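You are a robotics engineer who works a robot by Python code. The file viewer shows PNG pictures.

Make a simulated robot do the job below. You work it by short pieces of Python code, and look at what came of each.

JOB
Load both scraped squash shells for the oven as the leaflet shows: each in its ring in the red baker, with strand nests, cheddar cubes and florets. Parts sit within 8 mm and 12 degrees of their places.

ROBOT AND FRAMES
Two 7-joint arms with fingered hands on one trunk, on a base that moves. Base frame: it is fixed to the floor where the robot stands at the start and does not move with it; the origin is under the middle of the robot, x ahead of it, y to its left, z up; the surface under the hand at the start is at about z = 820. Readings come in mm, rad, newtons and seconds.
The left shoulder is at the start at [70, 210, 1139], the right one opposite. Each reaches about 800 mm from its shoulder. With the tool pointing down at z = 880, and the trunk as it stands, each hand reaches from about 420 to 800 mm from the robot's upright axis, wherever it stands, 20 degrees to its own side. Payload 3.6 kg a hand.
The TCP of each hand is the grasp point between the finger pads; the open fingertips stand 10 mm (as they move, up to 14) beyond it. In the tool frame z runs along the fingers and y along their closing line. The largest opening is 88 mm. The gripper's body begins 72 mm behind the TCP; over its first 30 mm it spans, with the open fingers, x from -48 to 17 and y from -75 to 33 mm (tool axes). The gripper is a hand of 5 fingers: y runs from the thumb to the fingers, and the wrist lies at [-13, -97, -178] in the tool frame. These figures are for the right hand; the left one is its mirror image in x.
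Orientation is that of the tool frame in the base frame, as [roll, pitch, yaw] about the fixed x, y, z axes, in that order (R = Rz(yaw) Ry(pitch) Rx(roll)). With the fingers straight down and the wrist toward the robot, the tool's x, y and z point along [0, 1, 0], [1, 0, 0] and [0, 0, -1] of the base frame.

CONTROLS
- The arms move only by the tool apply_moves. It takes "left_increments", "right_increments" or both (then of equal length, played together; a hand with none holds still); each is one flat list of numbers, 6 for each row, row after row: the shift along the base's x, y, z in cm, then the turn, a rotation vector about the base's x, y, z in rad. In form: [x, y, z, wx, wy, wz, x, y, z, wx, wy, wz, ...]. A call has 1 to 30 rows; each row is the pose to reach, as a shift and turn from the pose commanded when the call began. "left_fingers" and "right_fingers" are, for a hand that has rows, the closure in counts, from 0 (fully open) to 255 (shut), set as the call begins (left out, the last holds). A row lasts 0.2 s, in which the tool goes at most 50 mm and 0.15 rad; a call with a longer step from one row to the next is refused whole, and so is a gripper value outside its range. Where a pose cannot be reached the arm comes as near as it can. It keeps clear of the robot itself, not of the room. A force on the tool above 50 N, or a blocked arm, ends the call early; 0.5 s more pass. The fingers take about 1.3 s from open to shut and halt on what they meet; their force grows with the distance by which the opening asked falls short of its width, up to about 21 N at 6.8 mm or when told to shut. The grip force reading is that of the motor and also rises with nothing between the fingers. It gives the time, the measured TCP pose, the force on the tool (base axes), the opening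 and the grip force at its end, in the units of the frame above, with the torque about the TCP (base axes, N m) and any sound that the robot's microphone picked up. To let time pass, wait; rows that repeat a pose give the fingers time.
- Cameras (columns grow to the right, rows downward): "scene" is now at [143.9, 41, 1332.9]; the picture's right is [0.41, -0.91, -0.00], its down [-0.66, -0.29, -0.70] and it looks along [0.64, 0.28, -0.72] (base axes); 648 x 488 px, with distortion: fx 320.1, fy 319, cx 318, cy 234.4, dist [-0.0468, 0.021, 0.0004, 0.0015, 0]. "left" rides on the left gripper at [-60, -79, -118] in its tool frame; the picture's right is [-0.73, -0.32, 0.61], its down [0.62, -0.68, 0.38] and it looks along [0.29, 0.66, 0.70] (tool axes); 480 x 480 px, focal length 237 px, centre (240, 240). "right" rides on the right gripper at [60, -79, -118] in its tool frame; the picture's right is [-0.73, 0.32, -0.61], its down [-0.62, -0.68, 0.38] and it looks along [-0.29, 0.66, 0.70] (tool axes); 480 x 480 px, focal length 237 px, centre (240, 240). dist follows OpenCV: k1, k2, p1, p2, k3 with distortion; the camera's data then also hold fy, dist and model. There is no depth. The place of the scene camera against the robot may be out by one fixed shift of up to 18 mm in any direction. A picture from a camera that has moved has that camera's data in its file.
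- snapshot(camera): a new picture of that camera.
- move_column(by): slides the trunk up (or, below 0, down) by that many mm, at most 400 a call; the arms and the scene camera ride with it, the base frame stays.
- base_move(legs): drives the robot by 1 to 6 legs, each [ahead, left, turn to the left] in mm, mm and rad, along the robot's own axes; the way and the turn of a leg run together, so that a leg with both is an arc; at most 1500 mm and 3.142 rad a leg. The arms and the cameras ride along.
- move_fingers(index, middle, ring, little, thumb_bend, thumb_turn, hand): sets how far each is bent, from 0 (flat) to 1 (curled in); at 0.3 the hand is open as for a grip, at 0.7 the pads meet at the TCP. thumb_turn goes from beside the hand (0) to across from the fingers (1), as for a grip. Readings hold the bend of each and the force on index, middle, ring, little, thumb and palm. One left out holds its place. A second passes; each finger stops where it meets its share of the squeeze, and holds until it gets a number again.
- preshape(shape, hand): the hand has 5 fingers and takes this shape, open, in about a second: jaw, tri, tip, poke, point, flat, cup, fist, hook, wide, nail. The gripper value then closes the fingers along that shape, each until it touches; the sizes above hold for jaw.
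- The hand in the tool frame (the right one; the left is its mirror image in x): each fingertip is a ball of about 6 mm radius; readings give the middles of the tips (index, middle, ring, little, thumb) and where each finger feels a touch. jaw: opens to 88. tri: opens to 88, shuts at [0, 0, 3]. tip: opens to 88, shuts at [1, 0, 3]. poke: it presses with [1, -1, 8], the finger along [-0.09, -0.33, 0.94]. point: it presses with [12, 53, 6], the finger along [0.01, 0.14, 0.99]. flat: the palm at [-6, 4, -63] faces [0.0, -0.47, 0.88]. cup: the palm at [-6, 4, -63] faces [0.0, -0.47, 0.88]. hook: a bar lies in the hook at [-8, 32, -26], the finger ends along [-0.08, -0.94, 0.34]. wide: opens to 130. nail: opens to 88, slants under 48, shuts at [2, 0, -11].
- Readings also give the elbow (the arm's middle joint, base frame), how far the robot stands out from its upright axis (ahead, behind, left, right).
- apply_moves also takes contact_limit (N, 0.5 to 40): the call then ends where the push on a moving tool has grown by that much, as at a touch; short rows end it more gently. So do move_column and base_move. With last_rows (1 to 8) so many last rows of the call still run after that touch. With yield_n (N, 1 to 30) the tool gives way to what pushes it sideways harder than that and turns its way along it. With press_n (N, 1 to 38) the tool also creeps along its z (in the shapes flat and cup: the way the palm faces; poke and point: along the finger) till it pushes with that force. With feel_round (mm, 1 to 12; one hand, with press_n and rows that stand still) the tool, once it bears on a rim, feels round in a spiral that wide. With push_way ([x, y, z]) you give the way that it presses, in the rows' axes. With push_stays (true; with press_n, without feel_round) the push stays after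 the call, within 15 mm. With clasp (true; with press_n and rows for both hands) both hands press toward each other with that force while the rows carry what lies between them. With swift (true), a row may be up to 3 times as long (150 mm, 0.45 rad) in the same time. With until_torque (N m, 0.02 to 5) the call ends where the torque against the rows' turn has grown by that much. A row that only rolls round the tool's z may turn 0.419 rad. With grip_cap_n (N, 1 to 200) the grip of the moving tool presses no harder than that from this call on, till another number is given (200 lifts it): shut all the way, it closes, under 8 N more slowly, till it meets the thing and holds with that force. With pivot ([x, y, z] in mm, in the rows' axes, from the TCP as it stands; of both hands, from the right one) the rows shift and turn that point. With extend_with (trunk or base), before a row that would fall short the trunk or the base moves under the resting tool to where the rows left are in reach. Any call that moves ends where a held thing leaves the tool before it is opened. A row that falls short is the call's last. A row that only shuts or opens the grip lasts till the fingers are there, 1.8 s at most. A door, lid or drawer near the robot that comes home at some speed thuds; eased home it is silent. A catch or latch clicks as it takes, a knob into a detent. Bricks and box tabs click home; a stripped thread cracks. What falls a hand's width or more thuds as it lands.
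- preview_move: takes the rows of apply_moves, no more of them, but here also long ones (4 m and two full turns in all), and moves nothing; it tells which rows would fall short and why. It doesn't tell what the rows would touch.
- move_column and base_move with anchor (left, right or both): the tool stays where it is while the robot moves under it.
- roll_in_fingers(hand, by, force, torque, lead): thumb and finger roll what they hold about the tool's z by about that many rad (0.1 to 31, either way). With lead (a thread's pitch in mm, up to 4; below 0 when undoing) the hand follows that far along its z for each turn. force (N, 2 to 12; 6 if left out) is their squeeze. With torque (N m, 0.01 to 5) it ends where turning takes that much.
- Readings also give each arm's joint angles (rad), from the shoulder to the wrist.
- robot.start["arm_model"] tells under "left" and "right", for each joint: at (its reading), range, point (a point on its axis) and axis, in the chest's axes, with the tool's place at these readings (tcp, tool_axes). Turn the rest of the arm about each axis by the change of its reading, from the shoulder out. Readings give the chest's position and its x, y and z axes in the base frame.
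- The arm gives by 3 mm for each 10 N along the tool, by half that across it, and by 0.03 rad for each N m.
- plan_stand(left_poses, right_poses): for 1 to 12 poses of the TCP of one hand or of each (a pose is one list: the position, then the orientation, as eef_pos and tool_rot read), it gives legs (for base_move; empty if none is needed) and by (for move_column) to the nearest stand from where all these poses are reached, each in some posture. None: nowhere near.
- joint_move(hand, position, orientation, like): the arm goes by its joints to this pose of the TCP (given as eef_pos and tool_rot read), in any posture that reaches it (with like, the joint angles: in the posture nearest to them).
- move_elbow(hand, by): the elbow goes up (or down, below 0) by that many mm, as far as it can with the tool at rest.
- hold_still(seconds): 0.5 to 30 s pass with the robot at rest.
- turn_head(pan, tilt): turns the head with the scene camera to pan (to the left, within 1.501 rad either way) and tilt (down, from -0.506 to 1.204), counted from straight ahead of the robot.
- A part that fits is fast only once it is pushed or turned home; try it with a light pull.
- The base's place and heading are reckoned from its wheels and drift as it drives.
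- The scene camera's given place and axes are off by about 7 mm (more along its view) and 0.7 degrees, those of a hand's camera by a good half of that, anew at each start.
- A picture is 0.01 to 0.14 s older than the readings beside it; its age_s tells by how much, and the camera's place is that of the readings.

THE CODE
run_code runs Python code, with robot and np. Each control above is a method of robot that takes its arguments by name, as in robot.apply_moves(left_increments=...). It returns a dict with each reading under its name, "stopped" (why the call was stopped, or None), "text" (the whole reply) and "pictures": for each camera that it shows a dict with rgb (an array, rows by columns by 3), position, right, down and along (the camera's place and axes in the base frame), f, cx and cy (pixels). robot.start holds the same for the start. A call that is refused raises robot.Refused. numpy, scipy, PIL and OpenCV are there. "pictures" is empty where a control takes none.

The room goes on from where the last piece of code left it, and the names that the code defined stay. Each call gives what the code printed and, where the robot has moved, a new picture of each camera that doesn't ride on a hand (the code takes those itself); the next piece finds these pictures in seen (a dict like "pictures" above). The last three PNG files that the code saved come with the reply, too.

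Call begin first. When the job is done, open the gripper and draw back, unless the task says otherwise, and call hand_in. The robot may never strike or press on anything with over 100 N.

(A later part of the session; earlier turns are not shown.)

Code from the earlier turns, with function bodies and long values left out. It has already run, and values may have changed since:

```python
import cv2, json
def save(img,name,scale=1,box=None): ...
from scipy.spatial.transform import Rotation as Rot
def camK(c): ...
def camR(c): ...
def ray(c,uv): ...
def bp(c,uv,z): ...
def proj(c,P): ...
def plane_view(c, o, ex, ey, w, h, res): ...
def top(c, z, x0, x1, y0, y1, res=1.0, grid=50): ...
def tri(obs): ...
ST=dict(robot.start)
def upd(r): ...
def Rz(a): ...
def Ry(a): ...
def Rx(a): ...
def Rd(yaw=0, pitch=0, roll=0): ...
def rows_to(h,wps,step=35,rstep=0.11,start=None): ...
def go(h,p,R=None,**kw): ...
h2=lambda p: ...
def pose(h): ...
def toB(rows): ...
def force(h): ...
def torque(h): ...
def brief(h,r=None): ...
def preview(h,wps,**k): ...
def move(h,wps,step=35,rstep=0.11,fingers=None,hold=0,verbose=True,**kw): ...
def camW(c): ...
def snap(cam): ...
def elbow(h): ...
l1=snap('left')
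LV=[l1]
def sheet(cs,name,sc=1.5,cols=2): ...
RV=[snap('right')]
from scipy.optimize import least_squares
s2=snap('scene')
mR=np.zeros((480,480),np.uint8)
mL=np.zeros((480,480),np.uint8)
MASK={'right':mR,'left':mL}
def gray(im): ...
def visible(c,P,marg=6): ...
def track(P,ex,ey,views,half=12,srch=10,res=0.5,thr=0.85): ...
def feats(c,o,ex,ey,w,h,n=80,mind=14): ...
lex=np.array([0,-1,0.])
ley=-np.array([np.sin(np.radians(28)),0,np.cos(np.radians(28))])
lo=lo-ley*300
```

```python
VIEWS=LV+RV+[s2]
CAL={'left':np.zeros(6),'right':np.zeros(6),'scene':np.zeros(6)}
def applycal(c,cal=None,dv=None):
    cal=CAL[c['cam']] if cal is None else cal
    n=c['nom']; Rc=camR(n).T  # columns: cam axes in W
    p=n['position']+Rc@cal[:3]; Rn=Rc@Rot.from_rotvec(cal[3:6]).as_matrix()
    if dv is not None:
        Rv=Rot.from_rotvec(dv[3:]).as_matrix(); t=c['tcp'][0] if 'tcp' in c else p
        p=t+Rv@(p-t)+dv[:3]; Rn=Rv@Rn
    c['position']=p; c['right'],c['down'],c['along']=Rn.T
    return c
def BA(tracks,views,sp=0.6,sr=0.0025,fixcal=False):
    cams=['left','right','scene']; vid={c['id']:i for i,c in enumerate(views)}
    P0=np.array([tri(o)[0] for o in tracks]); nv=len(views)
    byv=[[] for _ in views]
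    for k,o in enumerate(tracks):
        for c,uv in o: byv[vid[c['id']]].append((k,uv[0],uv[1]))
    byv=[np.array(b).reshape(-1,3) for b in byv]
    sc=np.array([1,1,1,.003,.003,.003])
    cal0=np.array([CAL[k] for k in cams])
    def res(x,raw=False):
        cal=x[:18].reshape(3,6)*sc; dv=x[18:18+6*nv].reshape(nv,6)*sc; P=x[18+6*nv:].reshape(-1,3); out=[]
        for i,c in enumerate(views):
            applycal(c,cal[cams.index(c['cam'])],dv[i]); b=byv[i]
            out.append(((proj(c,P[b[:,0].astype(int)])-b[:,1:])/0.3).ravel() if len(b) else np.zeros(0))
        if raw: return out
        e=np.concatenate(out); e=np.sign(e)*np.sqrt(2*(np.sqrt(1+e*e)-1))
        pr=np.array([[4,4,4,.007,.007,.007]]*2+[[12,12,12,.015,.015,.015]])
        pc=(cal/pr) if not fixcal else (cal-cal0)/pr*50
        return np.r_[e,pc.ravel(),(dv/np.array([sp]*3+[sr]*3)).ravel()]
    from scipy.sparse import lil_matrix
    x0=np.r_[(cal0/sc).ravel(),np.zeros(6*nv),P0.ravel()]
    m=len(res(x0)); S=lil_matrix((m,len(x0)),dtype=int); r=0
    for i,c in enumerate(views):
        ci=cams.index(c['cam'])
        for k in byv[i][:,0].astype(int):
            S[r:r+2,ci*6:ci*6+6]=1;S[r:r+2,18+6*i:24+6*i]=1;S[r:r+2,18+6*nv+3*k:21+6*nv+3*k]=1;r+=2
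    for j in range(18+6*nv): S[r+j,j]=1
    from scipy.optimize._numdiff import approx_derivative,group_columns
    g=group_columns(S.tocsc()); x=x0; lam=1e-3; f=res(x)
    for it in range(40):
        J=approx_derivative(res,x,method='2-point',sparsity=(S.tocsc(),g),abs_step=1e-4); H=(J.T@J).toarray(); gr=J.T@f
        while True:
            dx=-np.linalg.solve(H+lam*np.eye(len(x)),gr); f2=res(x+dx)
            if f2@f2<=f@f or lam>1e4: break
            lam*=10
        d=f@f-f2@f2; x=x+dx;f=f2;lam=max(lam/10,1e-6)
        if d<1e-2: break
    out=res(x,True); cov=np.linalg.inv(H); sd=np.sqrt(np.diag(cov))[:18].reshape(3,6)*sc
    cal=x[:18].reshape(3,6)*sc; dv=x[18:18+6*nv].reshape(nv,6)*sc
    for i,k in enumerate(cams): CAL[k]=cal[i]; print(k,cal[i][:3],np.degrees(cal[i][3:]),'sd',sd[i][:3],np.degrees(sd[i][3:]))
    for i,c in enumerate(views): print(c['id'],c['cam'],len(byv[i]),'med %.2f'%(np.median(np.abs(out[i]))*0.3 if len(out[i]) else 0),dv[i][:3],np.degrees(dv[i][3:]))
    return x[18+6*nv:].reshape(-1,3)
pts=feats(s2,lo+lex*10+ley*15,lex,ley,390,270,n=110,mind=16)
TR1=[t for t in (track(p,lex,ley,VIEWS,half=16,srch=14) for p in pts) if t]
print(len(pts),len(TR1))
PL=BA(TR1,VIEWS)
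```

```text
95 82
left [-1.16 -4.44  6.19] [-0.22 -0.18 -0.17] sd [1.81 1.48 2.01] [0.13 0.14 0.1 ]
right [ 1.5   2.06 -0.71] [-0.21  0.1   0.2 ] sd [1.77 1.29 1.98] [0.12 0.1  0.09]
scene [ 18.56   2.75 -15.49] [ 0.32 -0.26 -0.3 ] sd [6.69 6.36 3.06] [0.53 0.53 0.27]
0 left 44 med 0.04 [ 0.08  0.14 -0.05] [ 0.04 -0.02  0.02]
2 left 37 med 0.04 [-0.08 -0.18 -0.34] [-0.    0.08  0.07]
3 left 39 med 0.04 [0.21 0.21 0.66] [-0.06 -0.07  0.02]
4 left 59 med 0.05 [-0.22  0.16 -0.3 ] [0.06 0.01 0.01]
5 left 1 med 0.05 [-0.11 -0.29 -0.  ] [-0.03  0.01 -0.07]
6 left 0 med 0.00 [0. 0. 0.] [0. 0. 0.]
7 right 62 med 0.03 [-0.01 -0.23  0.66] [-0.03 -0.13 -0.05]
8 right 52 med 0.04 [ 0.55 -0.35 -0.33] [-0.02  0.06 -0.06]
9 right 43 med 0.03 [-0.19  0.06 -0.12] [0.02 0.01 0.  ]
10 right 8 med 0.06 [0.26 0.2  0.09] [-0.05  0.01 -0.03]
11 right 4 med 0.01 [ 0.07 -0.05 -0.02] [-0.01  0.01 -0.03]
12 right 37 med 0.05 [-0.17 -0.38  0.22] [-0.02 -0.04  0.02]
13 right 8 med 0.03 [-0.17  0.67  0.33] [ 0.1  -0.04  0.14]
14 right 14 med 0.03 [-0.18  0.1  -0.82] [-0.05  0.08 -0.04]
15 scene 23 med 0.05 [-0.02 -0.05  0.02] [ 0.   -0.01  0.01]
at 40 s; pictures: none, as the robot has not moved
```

```python
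go('right',[620,-40,1020],Rd(10))
for p,R in [([640,20,1020],Rd(20,30)),([630,60,1020],Rd(30,15,-25)),([600,0,1000],Rd(40,0,25)),([560,40,1000],Rd(15,-15,0))]:
    r=preview('right',[(p,R)])
    if 'every row' not in r['text']: continue
    go('right',p,R,hold=2); RV.append(snap('right'))
go('right',[580,-160,1040],Rd(10))
for p,R in [([600,420,1030],Rd(-35,25)),([600,380,1020],Rd(-25,10,25)),([580,400,1020],Rd(-35,0,-20))]:
    r=preview('left',[(p,R)])
    if 'every row' not in r['text']: continue
    go('left',p,R,hold=2); LV.append(snap('left'))
sheet(RV[8:]+LV[6:],'a.png',1,4)
```

```text
right pos [ 616.7  -40.3 1018.3] yaw 9.9 z [-0. -0. -1.] F [0.1 0.8 0.1] w 87.7 gf 0.0 stopped None
every row is in reach
right pos [ 641.1   20.5 1021.6] yaw 20.1 z [ 0.47  0.17 -0.87] F [0.1 0.3 0.2] w 87.7 gf 0.0 stopped None
every row is in reach
right pos [ 628.9   60.  1021.6] yaw 30.0 z [ 0.41 -0.25 -0.88] F [ 0.5 -0.5 -0.5] w 87.7 gf 0.0 stopped None
every row is in reach
right pos [601.8   0.7 997.8] yaw 40.0 z [-0.27  0.33 -0.9 ] F [-0.1 -0.3  0.3] w 87.7 gf 0.0 stopped None
every row is in reach
right pos [ 560.2   38.9 1000. ] yaw 14.9 z [-0.25 -0.07 -0.97] F [ 0.3 -0.6 -0.1] w 87.7 gf 0.0 stopped None
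right pos [ 580.1 -160.  1040.1] yaw 9.9 z [-0.01 -0.   -1.  ] F [ 0.3  0.  -0.4] w 87.7 gf 0.0 stopped None
every row is in reach
left pos [ 601.9  420.6 1031. ] yaw -34.8 z [ 0.34 -0.24 -0.91] F [ 0.5 -0.6  0.4] w 87.7 gf 0.2 stopped None
every row is in reach
left pos [ 599.6  379.7 1021.2] yaw -25.4 z [ 0.33  0.31 -0.89] F [-0.2  0.  -0.6] w 87.7 gf 0.1 stopped None
every row is in reach
left pos [ 579.1  398.5 1020.1] yaw -35.4 z [-0.2  -0.28 -0.94] F [-0.   0.4  0.1] w 87.7 gf 0.1 stopped None
at 60 s; pictures: scene, a.png
```

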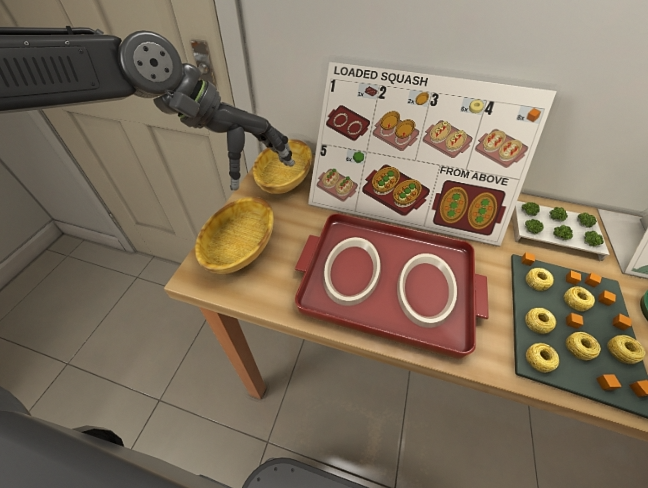

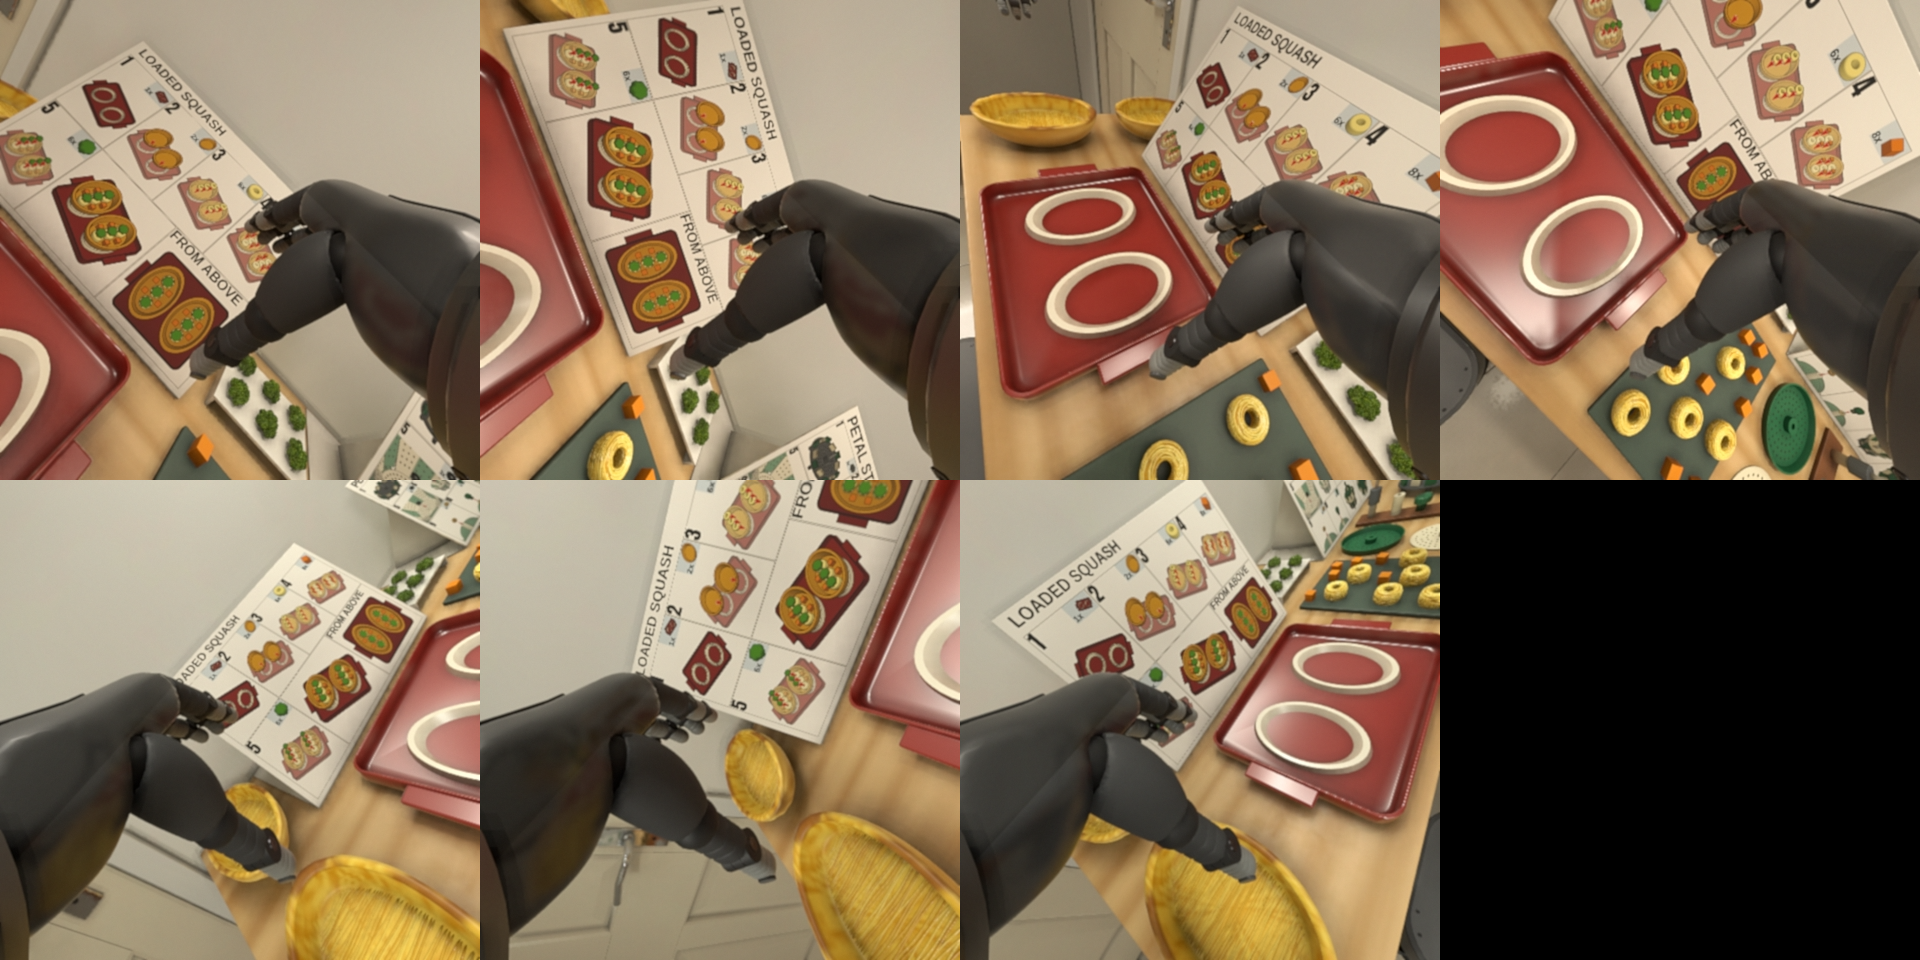

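```python
VIEWS=LV+RV+[s2]
for c in VIEWS: applycal(c)
m=PL.mean(0); n=np.linalg.svd(PL-m)[2][2]; n*=-np.sign(n[0]); print(m,n,np.std((PL-m)@n))
lex=np.cross([0,0,1],n);lex/=np.linalg.norm(lex); ley=np.cross(lex,n)
pts=[p-((p-m)@n)*n for p in PL]
TR1=[t for t in (track(p,lex,ley,VIEWS,half=14,srch=6) for p in pts) if t]
hx=np.array([0,-1.,0]);hy=np.array([-1.,0,0])
# table-level: board, disc etc.
pts2=feats(s2,np.array([760,400,828.]),hx,hy,700,330,n=60,mind=15)
TR2=[t for t in (track(p,hx,hy,VIEWS,half=9,srch=10,thr=0.96) for p in pts2) if t]
print(len(TR1),len(TR2))
good=[t for t in TR2 if np.abs(np.array(tri(t)[1])).max()<2.0]; print(len(good))
PL2=BA(TR1+good,VIEWS,sp=0.5,sr=0.002)
print(PL2[len(TR1):])
sheet([top(c,872,440,920,360,620,0.6) for c in (LV[0],LV[1],LV[3],s2)],'a.png',cols=4)
```

```text
[804.   210.66 963.27] [-0.87  0.    0.5 ] 0.24556405008791607
82 19
9
left [ 0.71 -3.31  8.6 ] [-0.23 -0.23 -0.22] sd [0.61 0.68 0.54] [0.08 0.09 0.07]
right [-0.39  2.01  1.19] [-0.32  0.08  0.18] sd [0.49 0.51 0.47] [0.07 0.07 0.06]
scene [ 13.24   2.44 -14.45] [ 0.12  0.11 -0.16] sd [2.25 3.03 1.49] [0.27 0.22 0.14]
0 left 44 med 0.04 [-0.01  0.05 -0.1 ] [ 0.03 -0.01  0.01]
2 left 38 med 0.04 [-0.   -0.26 -0.43] [-0.    0.09  0.06]
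3 left 39 med 0.04 [0.  0.2 0.6] [-0.05 -0.06  0.02]
4 left 61 med 0.05 [-0.21  0.32 -0.36] [ 0.07  0.04 -0.01]
5 left 1 med 0.05 [-0.09 -0.19 -0.03] [-0.01  0.01 -0.04]
6 left 0 med 0.00 [0. 0. 0.] [0. 0. 0.]
20 left 72 med 0.04 [ 0.61 -0.67  0.15] [-0.03  0.01  0.  ]
21 left 65 med 0.04 [-0.43  0.46  0.1 ] [-0.05 -0.03  0.  ]
22 left 63 med 0.04 [0.17 0.1  0.36] [ 0.05 -0.06 -0.03]
7 right 67 med 0.05 [ 0.05 -0.1   0.67] [-0.08 -0.1  -0.05]
8 right 57 med 0.05 [ 0.49 -0.33 -0.52] [-0.03  0.06 -0.06]
9 right 46 med 0.05 [-0.2   0.02 -0.14] [ 0.02  0.02 -0.05]
10 right 11 med 0.06 [0.48 0.31 0.11] [-0.03  0.01 -0.  ]
11 right 4 med 0.06 [ 0.17 -0.13 -0.02] [-0.01  0.02 -0.07]
12 right 48 med 0.05 [-0.   -0.43  0.23] [ 0.02 -0.02  0.02]
13 right 12 med 0.06 [-0.03  0.8   0.3 ] [ 0.07 -0.07  0.16]
14 right 20 med 0.07 [ 0.09  0.09 -1.16] [-0.06  0.    0.03]
16 right 76 med 0.04 [-0.58  0.07  0.78] [ 0.03 -0.04  0.06]
17 right 77 med 0.04 [-0.05  0.18  0.05] [-0.02  0.08 -0.  ]
18 right 64 med 0.06 [-0.82 -0.44 -0.35] [-0.06  0.03  0.  ]
19 right 41 med 0.06 [ 0.37 -0.02 -0.25] [-0.01  0.02 -0.04]
15 scene 85 med 0.06 [-0.01 -0.03  0.02] [-0. -0.  0.]
[[ 652.79 -211.73  845.99]
 [ 684.22   32.59  834.13]
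 [ 735.02   91.36  842.1 ]
 [ 698.27 -249.77  826.13]
 [ 664.61 -114.66  851.03]
 [ 726.47  114.88  814.56]
 [ 741.19  -24.99  843.54]
 [ 710.65  -66.23  825.24]
 [ 637.69  -87.05  840.99]]
at 60 s; pictures: a.png
```

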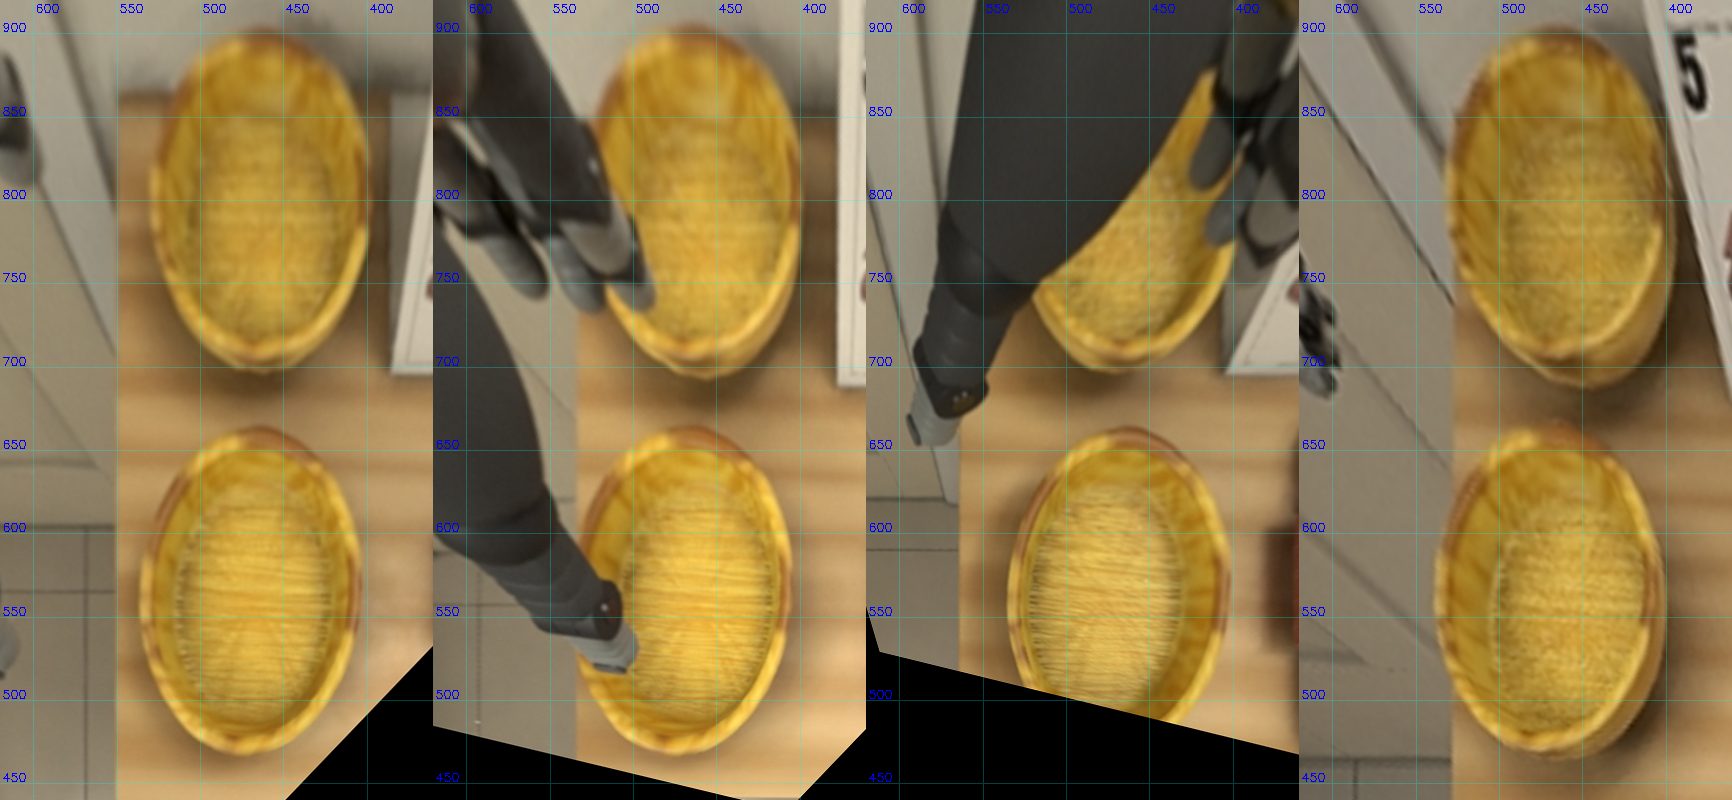

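```python
def side(c,o,ex,w,z0,z1,res=0.4,grid=10):
    h=int((z1-z0)/res); im=plane_view(c,np.r_[o[:2],z1]-np.array(ex)*w/2,ex,[0,0,-1],int(w/res),h,res).copy(); ov=im.copy()
    for z in np.arange(np.ceil(z0/grid)*grid,z1,grid):
        i=int(round((z1-z)/res)); cv2.line(ov,(0,i),(im.shape[1],i),(0,255,255),1); cv2.putText(im,str(int(z)),(2,i-2),0,0.4,(0,0,255),1);cv2.putText(ov,str(int(z)),(2,i-2),0,0.4,(0,0,255),1)
    for x in np.arange(-np.floor(w/2/grid)*grid,w/2,grid):
        j=int(round((x+w/2)/res)); cv2.line(ov,(j,0),(j,h),(0,255,255) if x else (255,0,0),1)
    return cv2.addWeighted(im,0.8,ov,0.2,0)
sheet([side(c,np.array([566,470.]),[1,0,0],260,790,920,0.3) for c in (RV[10],RV[3],RV[4],RV[2])],'a.png')
sheet([top(c,841,440,720,0,380,0.5,grid=20) for c in (RV[2],RV[3],LV[8],s2)],'b.png')
```

```text
at 60 s; pictures: a.png, b.png
```

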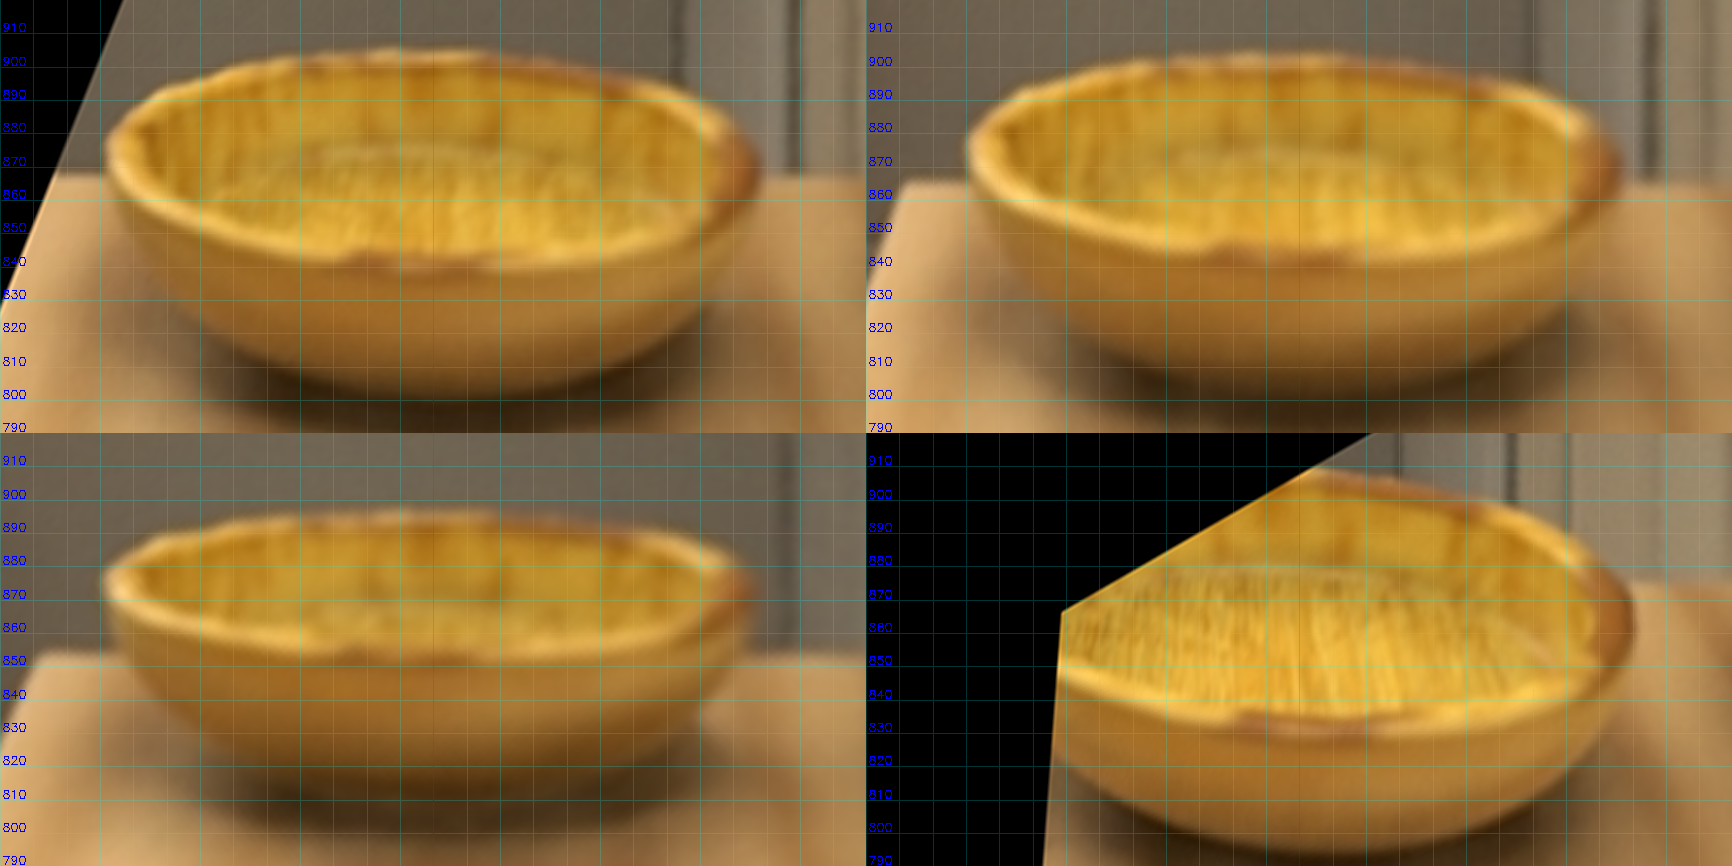

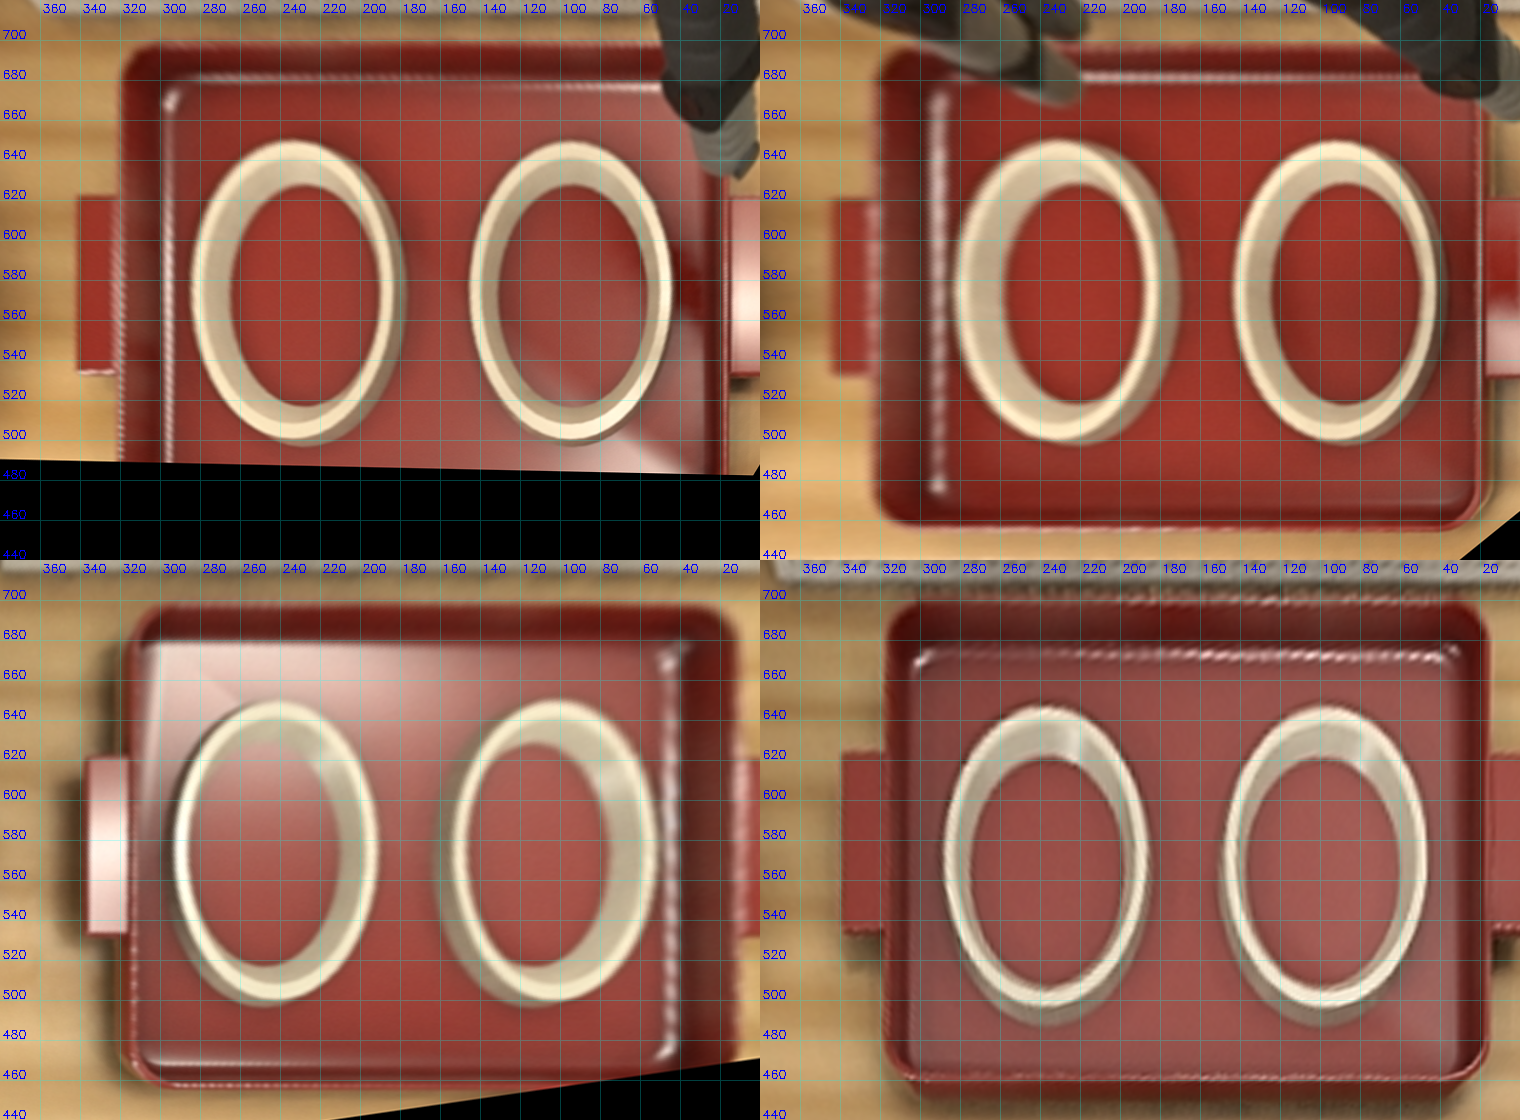

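```python
from scipy.ndimage import map_coordinates, gaussian_filter1d
def ell(q,t):
    cx,cy,z,a,b,th=q[:6]; c,s_=np.cos(np.radians(th)),np.sin(np.radians(th))
    x,y=a*np.cos(t),b*np.sin(t); nx,ny=b*np.cos(t),a*np.sin(t); nn=np.hypot(nx,ny)
    dx,dy=c*x-s_*y,s_*x+c*y
    zz=z+0*t+(q[6]*dx/100+q[7]*dy/100 if len(q)>6 else 0)
    return np.c_[cx+dx,cy+dy,zz],np.c_[(c*nx-s_*ny)/nn,(s_*nx+c*ny)/nn,0*t]
def sample(c,P):
    uv=proj(c,P); im=np.asarray(c['rgb']).astype(np.float32)
    return np.stack([map_coordinates(im[...,k],[uv[:,1],uv[:,0]],order=1,mode='nearest') for k in range(3)],-1),uv
def fit_ell(views,q0,feat,rng=(6,3,2),fix=(),N=90,minslope=None,thr=3,verbose=True,use=None):
    q=np.array(q0,float); t=np.linspace(0,2*np.pi,N,endpoint=False)
    for R in rng:
        P,Nn=ell(q,t); ss=np.arange(-R-2,R+2.01,0.25); obs=[]
        for c in views:
            Q=P[:,None]+Nn[:,None]*ss[None,:,None]; col,uv=sample(c,Q.reshape(-1,3)); f=feat(col).reshape(N,-1); uv=uv.reshape(N,-1,2)
            H,W=c['rgb'].shape[:2]; ok=((uv>2)&(uv<[W-3,H-3])).all((1,2))
            m=c.get('mask',MASK.get(c['cam']))
            if m is not None: ok&=~m[np.clip(uv[...,1],0,H-1).astype(int),np.clip(uv[...,0],0,W-1).astype(int)].any(1).astype(bool)
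            if minslope is not None:
                v=c['position']-P; ok&=((v*Nn).sum(1)/v[:,2])<minslope
            if use is not None: ok&=use(P)
            g=-gaussian_filter1d(f,2,axis=1,order=1)*4; g[:,:8]=-1e9;g[:,-8:]=-1e9
            j=g.argmax(1); ok&=(g.max(1)>thr)&(j>8)&(j<len(ss)-9)
            if ok.sum()>3: obs.append((c,uv[np.arange(N),j][ok]))
        fr=[i for i in range(len(q)) if i not in fix]
        def res(x):
            qq=q.copy();qq[fr]=x;out=[]
            for c,uv in obs:
                X=bp(c,uv,qq[2])
                if len(qq)>6:
                    for _ in range(2): X=bp(c,uv,qq[2]+qq[6]*(X[:,0]-qq[0])/100+qq[7]*(X[:,1]-qq[1])/100)
                d=(X-qq[:3])@Rz(qq[5]); r=np.hypot(d[:,0]/qq[3],d[:,1]/qq[4]); gr=np.hypot(d[:,0]/qq[3]**2,d[:,1]/qq[4]**2)/r
                out.append((r-1)/gr)
            return np.concatenate(out)
        s_=least_squares(res,q[fr],loss='cauchy',f_scale=0.5); q[fr]=s_.x
    if verbose: print(q,'n',len(s_.fun),'views',len(obs),'med %.2f'%np.median(np.abs(s_.fun)))
    return q
fw=lambda c:c[:,1]
fy=lambda c:(c[:,0]+c[:,1])/2-c[:,2]
HV=LV+RV
ringL=fit_ell(HV,[575,240,835,75,51,0],fw); ringR=fit_ell(HV,[575,99,835,75,51,0],fw)
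shA=fit_ell(HV,[566,470,872,97.5,65.5,-4],fy,minslope=0.1,thr=2); shB=fit_ell(HV,[803,464,872,97.5,65.5,0],fy,minslope=0.1,thr=2,fix=(3,4))
def draw_ell(im,q,x1,y1,res,col=(0,0,255)):
    P,_=ell(q,np.linspace(0,2*np.pi,120))
    for p in P: cv2.circle(im,(int(round((y1-p[1])/res)),int(round((x1-p[0])/res))),1,col,-1)
    return im
sheet([draw_ell(draw_ell(top(c,shA[2],440,920,360,620,0.6),shA,920,620,.6),shB,920,620,.6) for c in (LV[0],LV[2],LV[4],LV[7])],'a.png',cols=4)
```

```text
[576.38 238.2  834.74  76.14  51.73  -0.2 ] n 999 views 16 med 0.26
[576.18  95.93 834.88  76.2   51.6   -0.12] n 1055 views 15 med 0.26
[563.93 469.82 876.19  96.1   65.36  -3.79] n 526 views 13 med 0.47
[799.28 463.45 875.19  97.5   65.5    0.1 ] n 310 views 15 med 0.56
at 60 s; pictures: a.png
```

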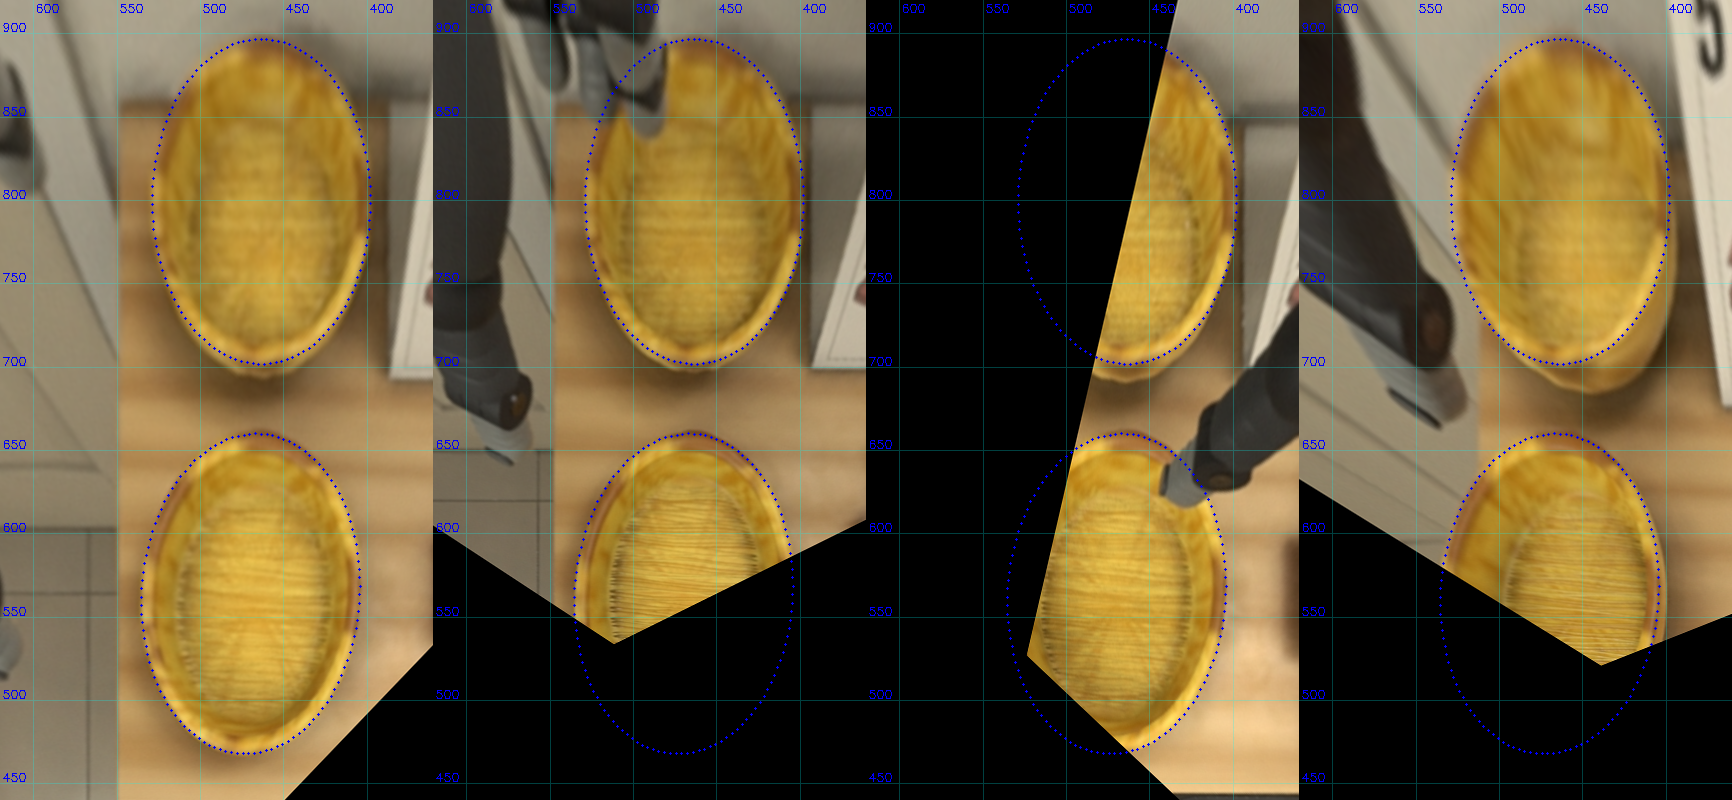

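```python
def sweep(views,ctr,half,zs,res=0.7,sig=(1.0,6)):
    out=[]
    for z in zs:
        ims=[]
        for c in views:
            I=gray(top(c,z,ctr[0]-half[0],ctr[0]+half[0],ctr[1]-half[1],ctr[1]+half[1],res,grid=0))
            I=cv2.GaussianBlur(I,(0,0),sig[0])-cv2.GaussianBlur(I,(0,0),sig[1]); ims.append((I/I.std()).ravel())
        C=np.corrcoef(ims); out.append((C.sum()-len(C))/(len(C)**2-len(C)))
    return np.c_[zs,out]
print(sweep([LV[0],LV[1],LV[3],LV[4],LV[2]],(575,470),(28,25),np.arange(830,866,2.)).T)
go('left',[560,520,1020],Rd(-80))
for sh in ('tri','tip','nail','jaw'):
    r=upd(robot.preshape(shape=sh,hand='right')); print(sh,ST['right_fingertips'],ST['right_bend'],ST['right_gripper_width'])
    for f in (128,200,255,0):
        p,R=pose('right'); robot_r=upd(robot.apply_moves(right_increments=[0]*6,right_fingers=f)); print('  ',f,ST['right_gripper_width'],ST['right_fingertips'],ST['right_bend'])
```

```text
[[830.   832.   834.   836.   838.   840.   842.   844.   846.   848.   850.   852.   854.   856.   858.   860.   862.   864.  ]
 [  0.25   0.27   0.29   0.32   0.36   0.41   0.47   0.52   0.57   0.6    0.59   0.56   0.51   0.45   0.4    0.36   0.32   0.28]]
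left pos [ 559.4  521.2 1018.9] yaw -79.7 z [-0.01 -0.   -1.  ] F [0.1 0.7 0.3] w 87.7 gf 0.1 stopped None
tri [[7.9, 48.6, 2.1], [-7.0, 49.4, 3.2], [-21.5, -6.0, -44.5], [-30.1, -7.2, -47.3], [-0.7, -49.6, 0.7]] [0.31, 0.3, 0.93, 0.93, 0.3, 0.97] 86.3
   128 44.2 [[6.8, 28.9, 3.6], [-6.7, 28.0, 2.6], [-21.1, -5.8, -45.4], [-30.7, -7.5, -52.2], [-0.9, -29.6, 2.4]] [0.5, 0.5, 0.95, 0.96, 0.51, 1.0]
   200 19.4 [[7.5, 15.1, 3.2], [-7.7, 15.1, 3.4], [-21.1, -5.8, -45.4], [-30.2, -7.1, -52.0], [-0.7, -16.0, 2.5]] [0.62, 0.62, 0.95, 0.96, 0.61, 1.0]
   255 0.1 [[7.2, 1.1, 2.7], [-6.9, 1.2, 3.2], [-20.7, -6.3, -48.5], [-29.4, -5.7, -53.1], [0.0, -2.8, 2.3]] [0.71, 0.72, 0.96, 0.97, 0.7, 1.0]
   0 80.7 [[8.3, 48.9, 2.9], [-6.7, 50.1, 3.2], [-20.6, -5.8, -46.8], [-30.9, -7.6, -51.4], [0.0, -49.6, 1.0]] [0.31, 0.3, 0.95, 0.96, 0.36, 0.98]
tip [[-0.1, 46.0, 2.8], [-7.5, -3.7, -35.2], [-20.6, -5.8, -46.8], [-30.9, -7.6, -51.4], [0.0, -49.6, 1.0]] [0.32, 0.9, 0.95, 0.96, 0.36, 0.98] 77.8
   128 41.6 [[-0.2, 26.0, 4.1], [-7.1, -2.9, -40.4], [-20.6, -5.8, -46.8], [-30.9, -7.6, -51.4], [-0.3, -28.1, 2.1]] [0.5, 0.93, 0.95, 0.96, 0.53, 1.0]
   200 18.9 [[-0.1, 11.6, 2.9], [-7.1, -2.9, -40.4], [-20.6, -5.8, -46.8], [-30.9, -7.6, -51.4], [0.1, -15.0, 2.0]] [0.65, 0.93, 0.96, 0.97, 0.61, 1.0]
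   255 0.0 [[3.6, -11.0, -3.7], [-6.5, -2.8, -43.5], [-21.1, -6.6, -48.8], [-29.8, -6.6, -53.5], [-5.4, 6.3, -1.6]] [0.76, 0.96, 0.97, 0.98, 0.73, 1.0]
   0 80.1 [[0.0, 48.9, 1.6], [-6.6, -3.0, -40.1], [-21.5, -6.3, -46.9], [-30.3, -7.2, -51.1], [0.4, -49.8, 1.2]] [0.31, 0.93, 0.95, 0.97, 0.32, 0.97]
nail [[0.0, 48.9, 1.6], [-6.6, -3.0, -40.1], [-21.5, -6.3, -46.9], [-30.3, -7.2, -51.1], [0.4, -49.8, 1.2]] [0.31, 0.93, 0.95, 0.97, 0.32, 0.97] 80.1
   128 43.2 [[-0.3, 28.1, -10.2], [-6.6, -3.0, -40.1], [-21.5, -6.3, -46.9], [-30.5, -7.3, -52.4], [0.7, -28.6, -11.0]] [0.57, 0.93, 0.95, 0.97, 0.38, 1.0]
   200 18.3 [[1.9, 14.4, -10.8], [-6.6, -3.0, -40.1], [-21.5, -6.3, -46.9], [-31.0, -7.3, -51.6], [0.7, -16.0, -10.7]] [0.72, 0.93, 0.95, 0.96, 0.5, 1.0]
   255 0.1 [[4.0, 1.9, -9.8], [-7.3, -3.3, -41.4], [-21.1, -5.4, -48.1], [-31.2, -6.2, -52.8], [2.6, -6.0, -12.3]] [0.76, 0.95, 0.97, 0.98, 0.54, 1.0]
   0 79.8 [[0.3, 47.8, 1.8], [-7.1, -3.3, -39.6], [-21.4, -6.1, -47.8], [-29.5, -7.0, -51.8], [0.0, -49.8, 1.0]] [0.31, 0.93, 0.95, 0.96, 0.35, 0.98]
jaw [[5.0, 48.2, 3.0], [-9.6, 44.3, 4.8], [-24.0, 42.1, 1.3], [-35.9, 39.6, -11.6], [0.0, -49.8, 1.0]] [0.31, 0.34, 0.37, 0.42, 0.35, 0.98] 78.7
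   128 43.1 [[4.2, 28.6, 3.8], [-9.0, 27.9, 2.1], [-23.1, 28.1, 0.3], [-36.4, 30.4, -9.6], [-0.2, -27.5, 1.6]] [0.5, 0.5, 0.5, 0.5, 0.5, 1.0]
   200 17.5 [[4.7, 14.1, 3.0], [-9.8, 14.2, 3.0], [-23.3, 16.0, 1.5], [-36.3, 17.9, -9.7], [0.1, -15.1, 3.4]] [0.62, 0.61, 0.61, 0.61, 0.62, 1.0]
   255 0.0 [[4.7, 2.6, 4.1], [-9.7, 0.4, 2.9], [-23.5, 1.9, -0.3], [-36.0, 3.7, -9.8], [-1.7, 2.6, 0.6]] [0.7, 0.71, 0.71, 0.71, 0.7, 1.0]
   0 86.7 [[4.6, 45.3, 2.7], [-9.8, 49.5, 2.6], [-23.7, 51.1, -0.1], [-35.8, 48.0, -16.0], [-0.6, -50.0, 1.4]] [0.32, 0.3, 0.3, 0.31, 0.33, 0.97]
at 103 s; pictures: scene
```

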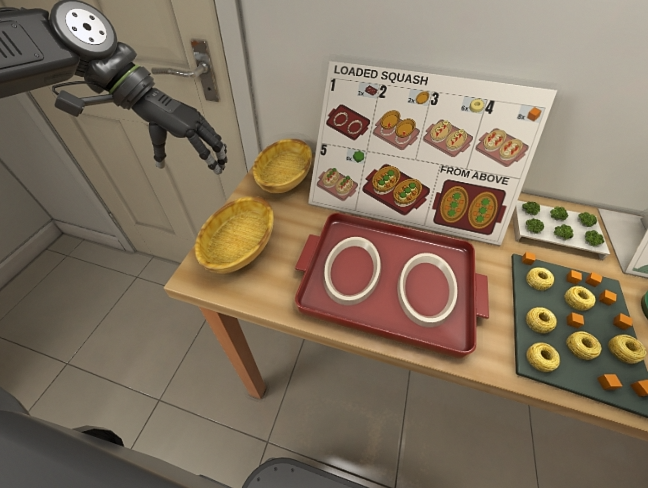

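```python
upd(robot.preshape(shape='tri',hand='left'))
preview('left',[([540,300,1130],Rd(-80))])
go('left',[540,300,1130],Rd(-80),fingers=220,hold=3)
upd(robot.turn_head(pan=0.25,tilt=0.6))
s=applycal(snap('scene'))
def toolview(c,h,x=0,res=0.25,y0=-90,y1=70,z0=-110,z1=30):
    p,R=pose(h); im=plane_view(c,p+R@[x,y0,z0],R[:,1],R[:,2],int((y1-y0)/res),int((z1-z0)/res),res).copy();ov=im.copy()
    for y in range(y0,y1,10): cv2.line(ov,(int((y-y0)/res),0),(int((y-y0)/res),2000),(255,0,0) if y==0 else (0,255,255),1)
    for z in range(z0,z1,10): cv2.line(ov,(0,int((z-z0)/res)),(2000,int((z-z0)/res)),(255,0,0) if z==0 else (0,255,255),1)
    im=cv2.addWeighted(im,0.8,ov,0.2,0)
    for t in ST[h+'_fingertips']: cv2.circle(im,(int((t[1]-y0)/res),int((t[2]-z0)/res)),3,(255,0,0),-1)
    return (255*(im/255.)**0.6).astype(np.uint8)
a=toolview(s,'left',-4); print(ST['left_fingertips'],ST['left_gripper_width'])
go('left',None,None,fingers=130,hold=3); s=applycal(snap('scene')); b=toolview(s,'left',-4)
sheet([a,b],'a.png')
```

```text
every row is in reach
left pos [ 539.7  299.  1130.4] yaw -80.0 z [ 0.01  0.   -1.  ] F [0.2 0.2 0.6] w 11.8 gf 0.1 stopped None
[[-6.4, 12.6, 2.8], [7.4, 11.6, 3.7], [21.3, -6.1, -46.4], [31.5, -7.3, -51.9], [-0.8, -12.6, 3.6]] 11.8
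left pos [ 539.9  299.  1130.4] yaw -80.0 z [ 0.01  0.   -1.  ] F [ 0.8 -0.1  0.3] w 42.4 gf 0.1 stopped None
at 109 s; pictures: scene, a.png
```

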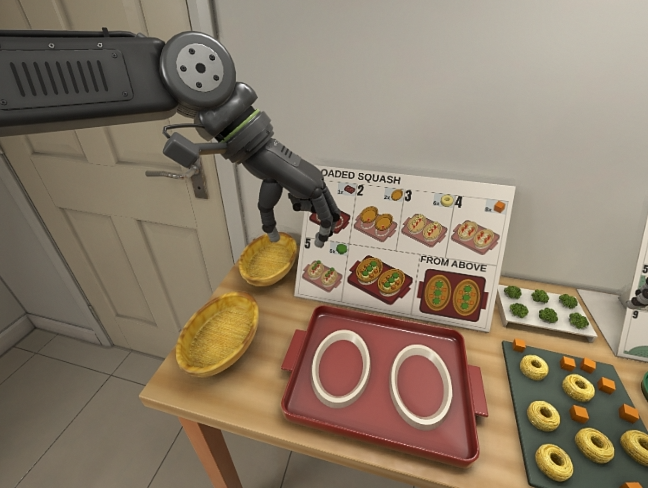

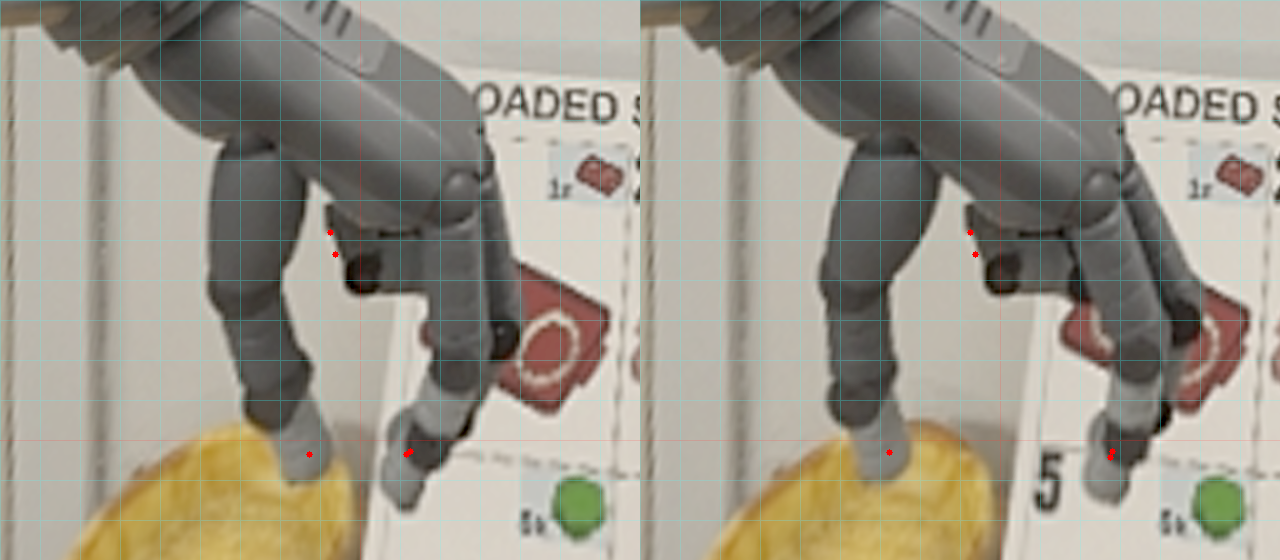

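```python
print('lever end',tri([(s2,(153,72)),(RV[3],(1283/1.5-480,(884-720)/1.5)),(RV[4],(562/1.5,117/1.5))]))
print('lever root',tri([(s2,(201,72)),(RV[3],(1303/1.5-480,(917-720)/1.5)),(RV[4],(580/1.5,148/1.5))]))
def shell_grasp(q,pitch=28,off=56.5,dz=-19.5,rim=874):
    left=Rz(q[5])@[0,1,0]
    return np.array([q[0],q[1],rim+dz])+off*left, Rd(q[5]-90,pitch)
gA=shell_grasp(shA); gB=shell_grasp(shB); pR=shell_grasp(ringR,rim=878); pL=shell_grasp(ringL,rim=878)
up=np.array([0,0,1.])
preview('left',[(gA[0]+100*up,gA[1]),gA,(gA[0]+60*up,gA[1]),(pR[0]+60*up,pR[1]),pR])
preview('left',[(gB[0]+100*up,gB[1]),gB,(gB[0]+60*up,gB[1]),(gA[0]+60*up,gA[1]),(pL[0]+60*up,pL[1]),pL])
```

```text
lever end (array([ 885.67,  834.63, 1013.52]), [array([ 0.1, -1.6]), array([-0.5,  0. ]), array([-0.8,  0.2])])
lever root (array([ 921.51,  716.97, 1017.4 ]), [array([ 0.3, -3.7]), array([-1.4,  1.8]), array([-1.9, -0.9])])
left hand would fall short: row 3, 4, 5, 6, 7, 8, 9, 10 (row 3: joint 1, 5 at its end (1 is at the shoulder); short by 56.0 mm and 0.105 rad; another posture of the arm reaches the last pose; with extend_with the robot looks for a place from which the rows are in reach)
left hand would fall short: row 2, 3, 4, 5, 6, 7, 8, 9, 10, 11, 12, 13 (row 2: joint 1, 5 at its end (1 is at the shoulder); short by 6.0 mm and 0.017 rad; another posture of the arm reaches the last pose; with extend_with the robot looks for a place from which the rows are in reach)
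at 109 s; pictures: scene
```

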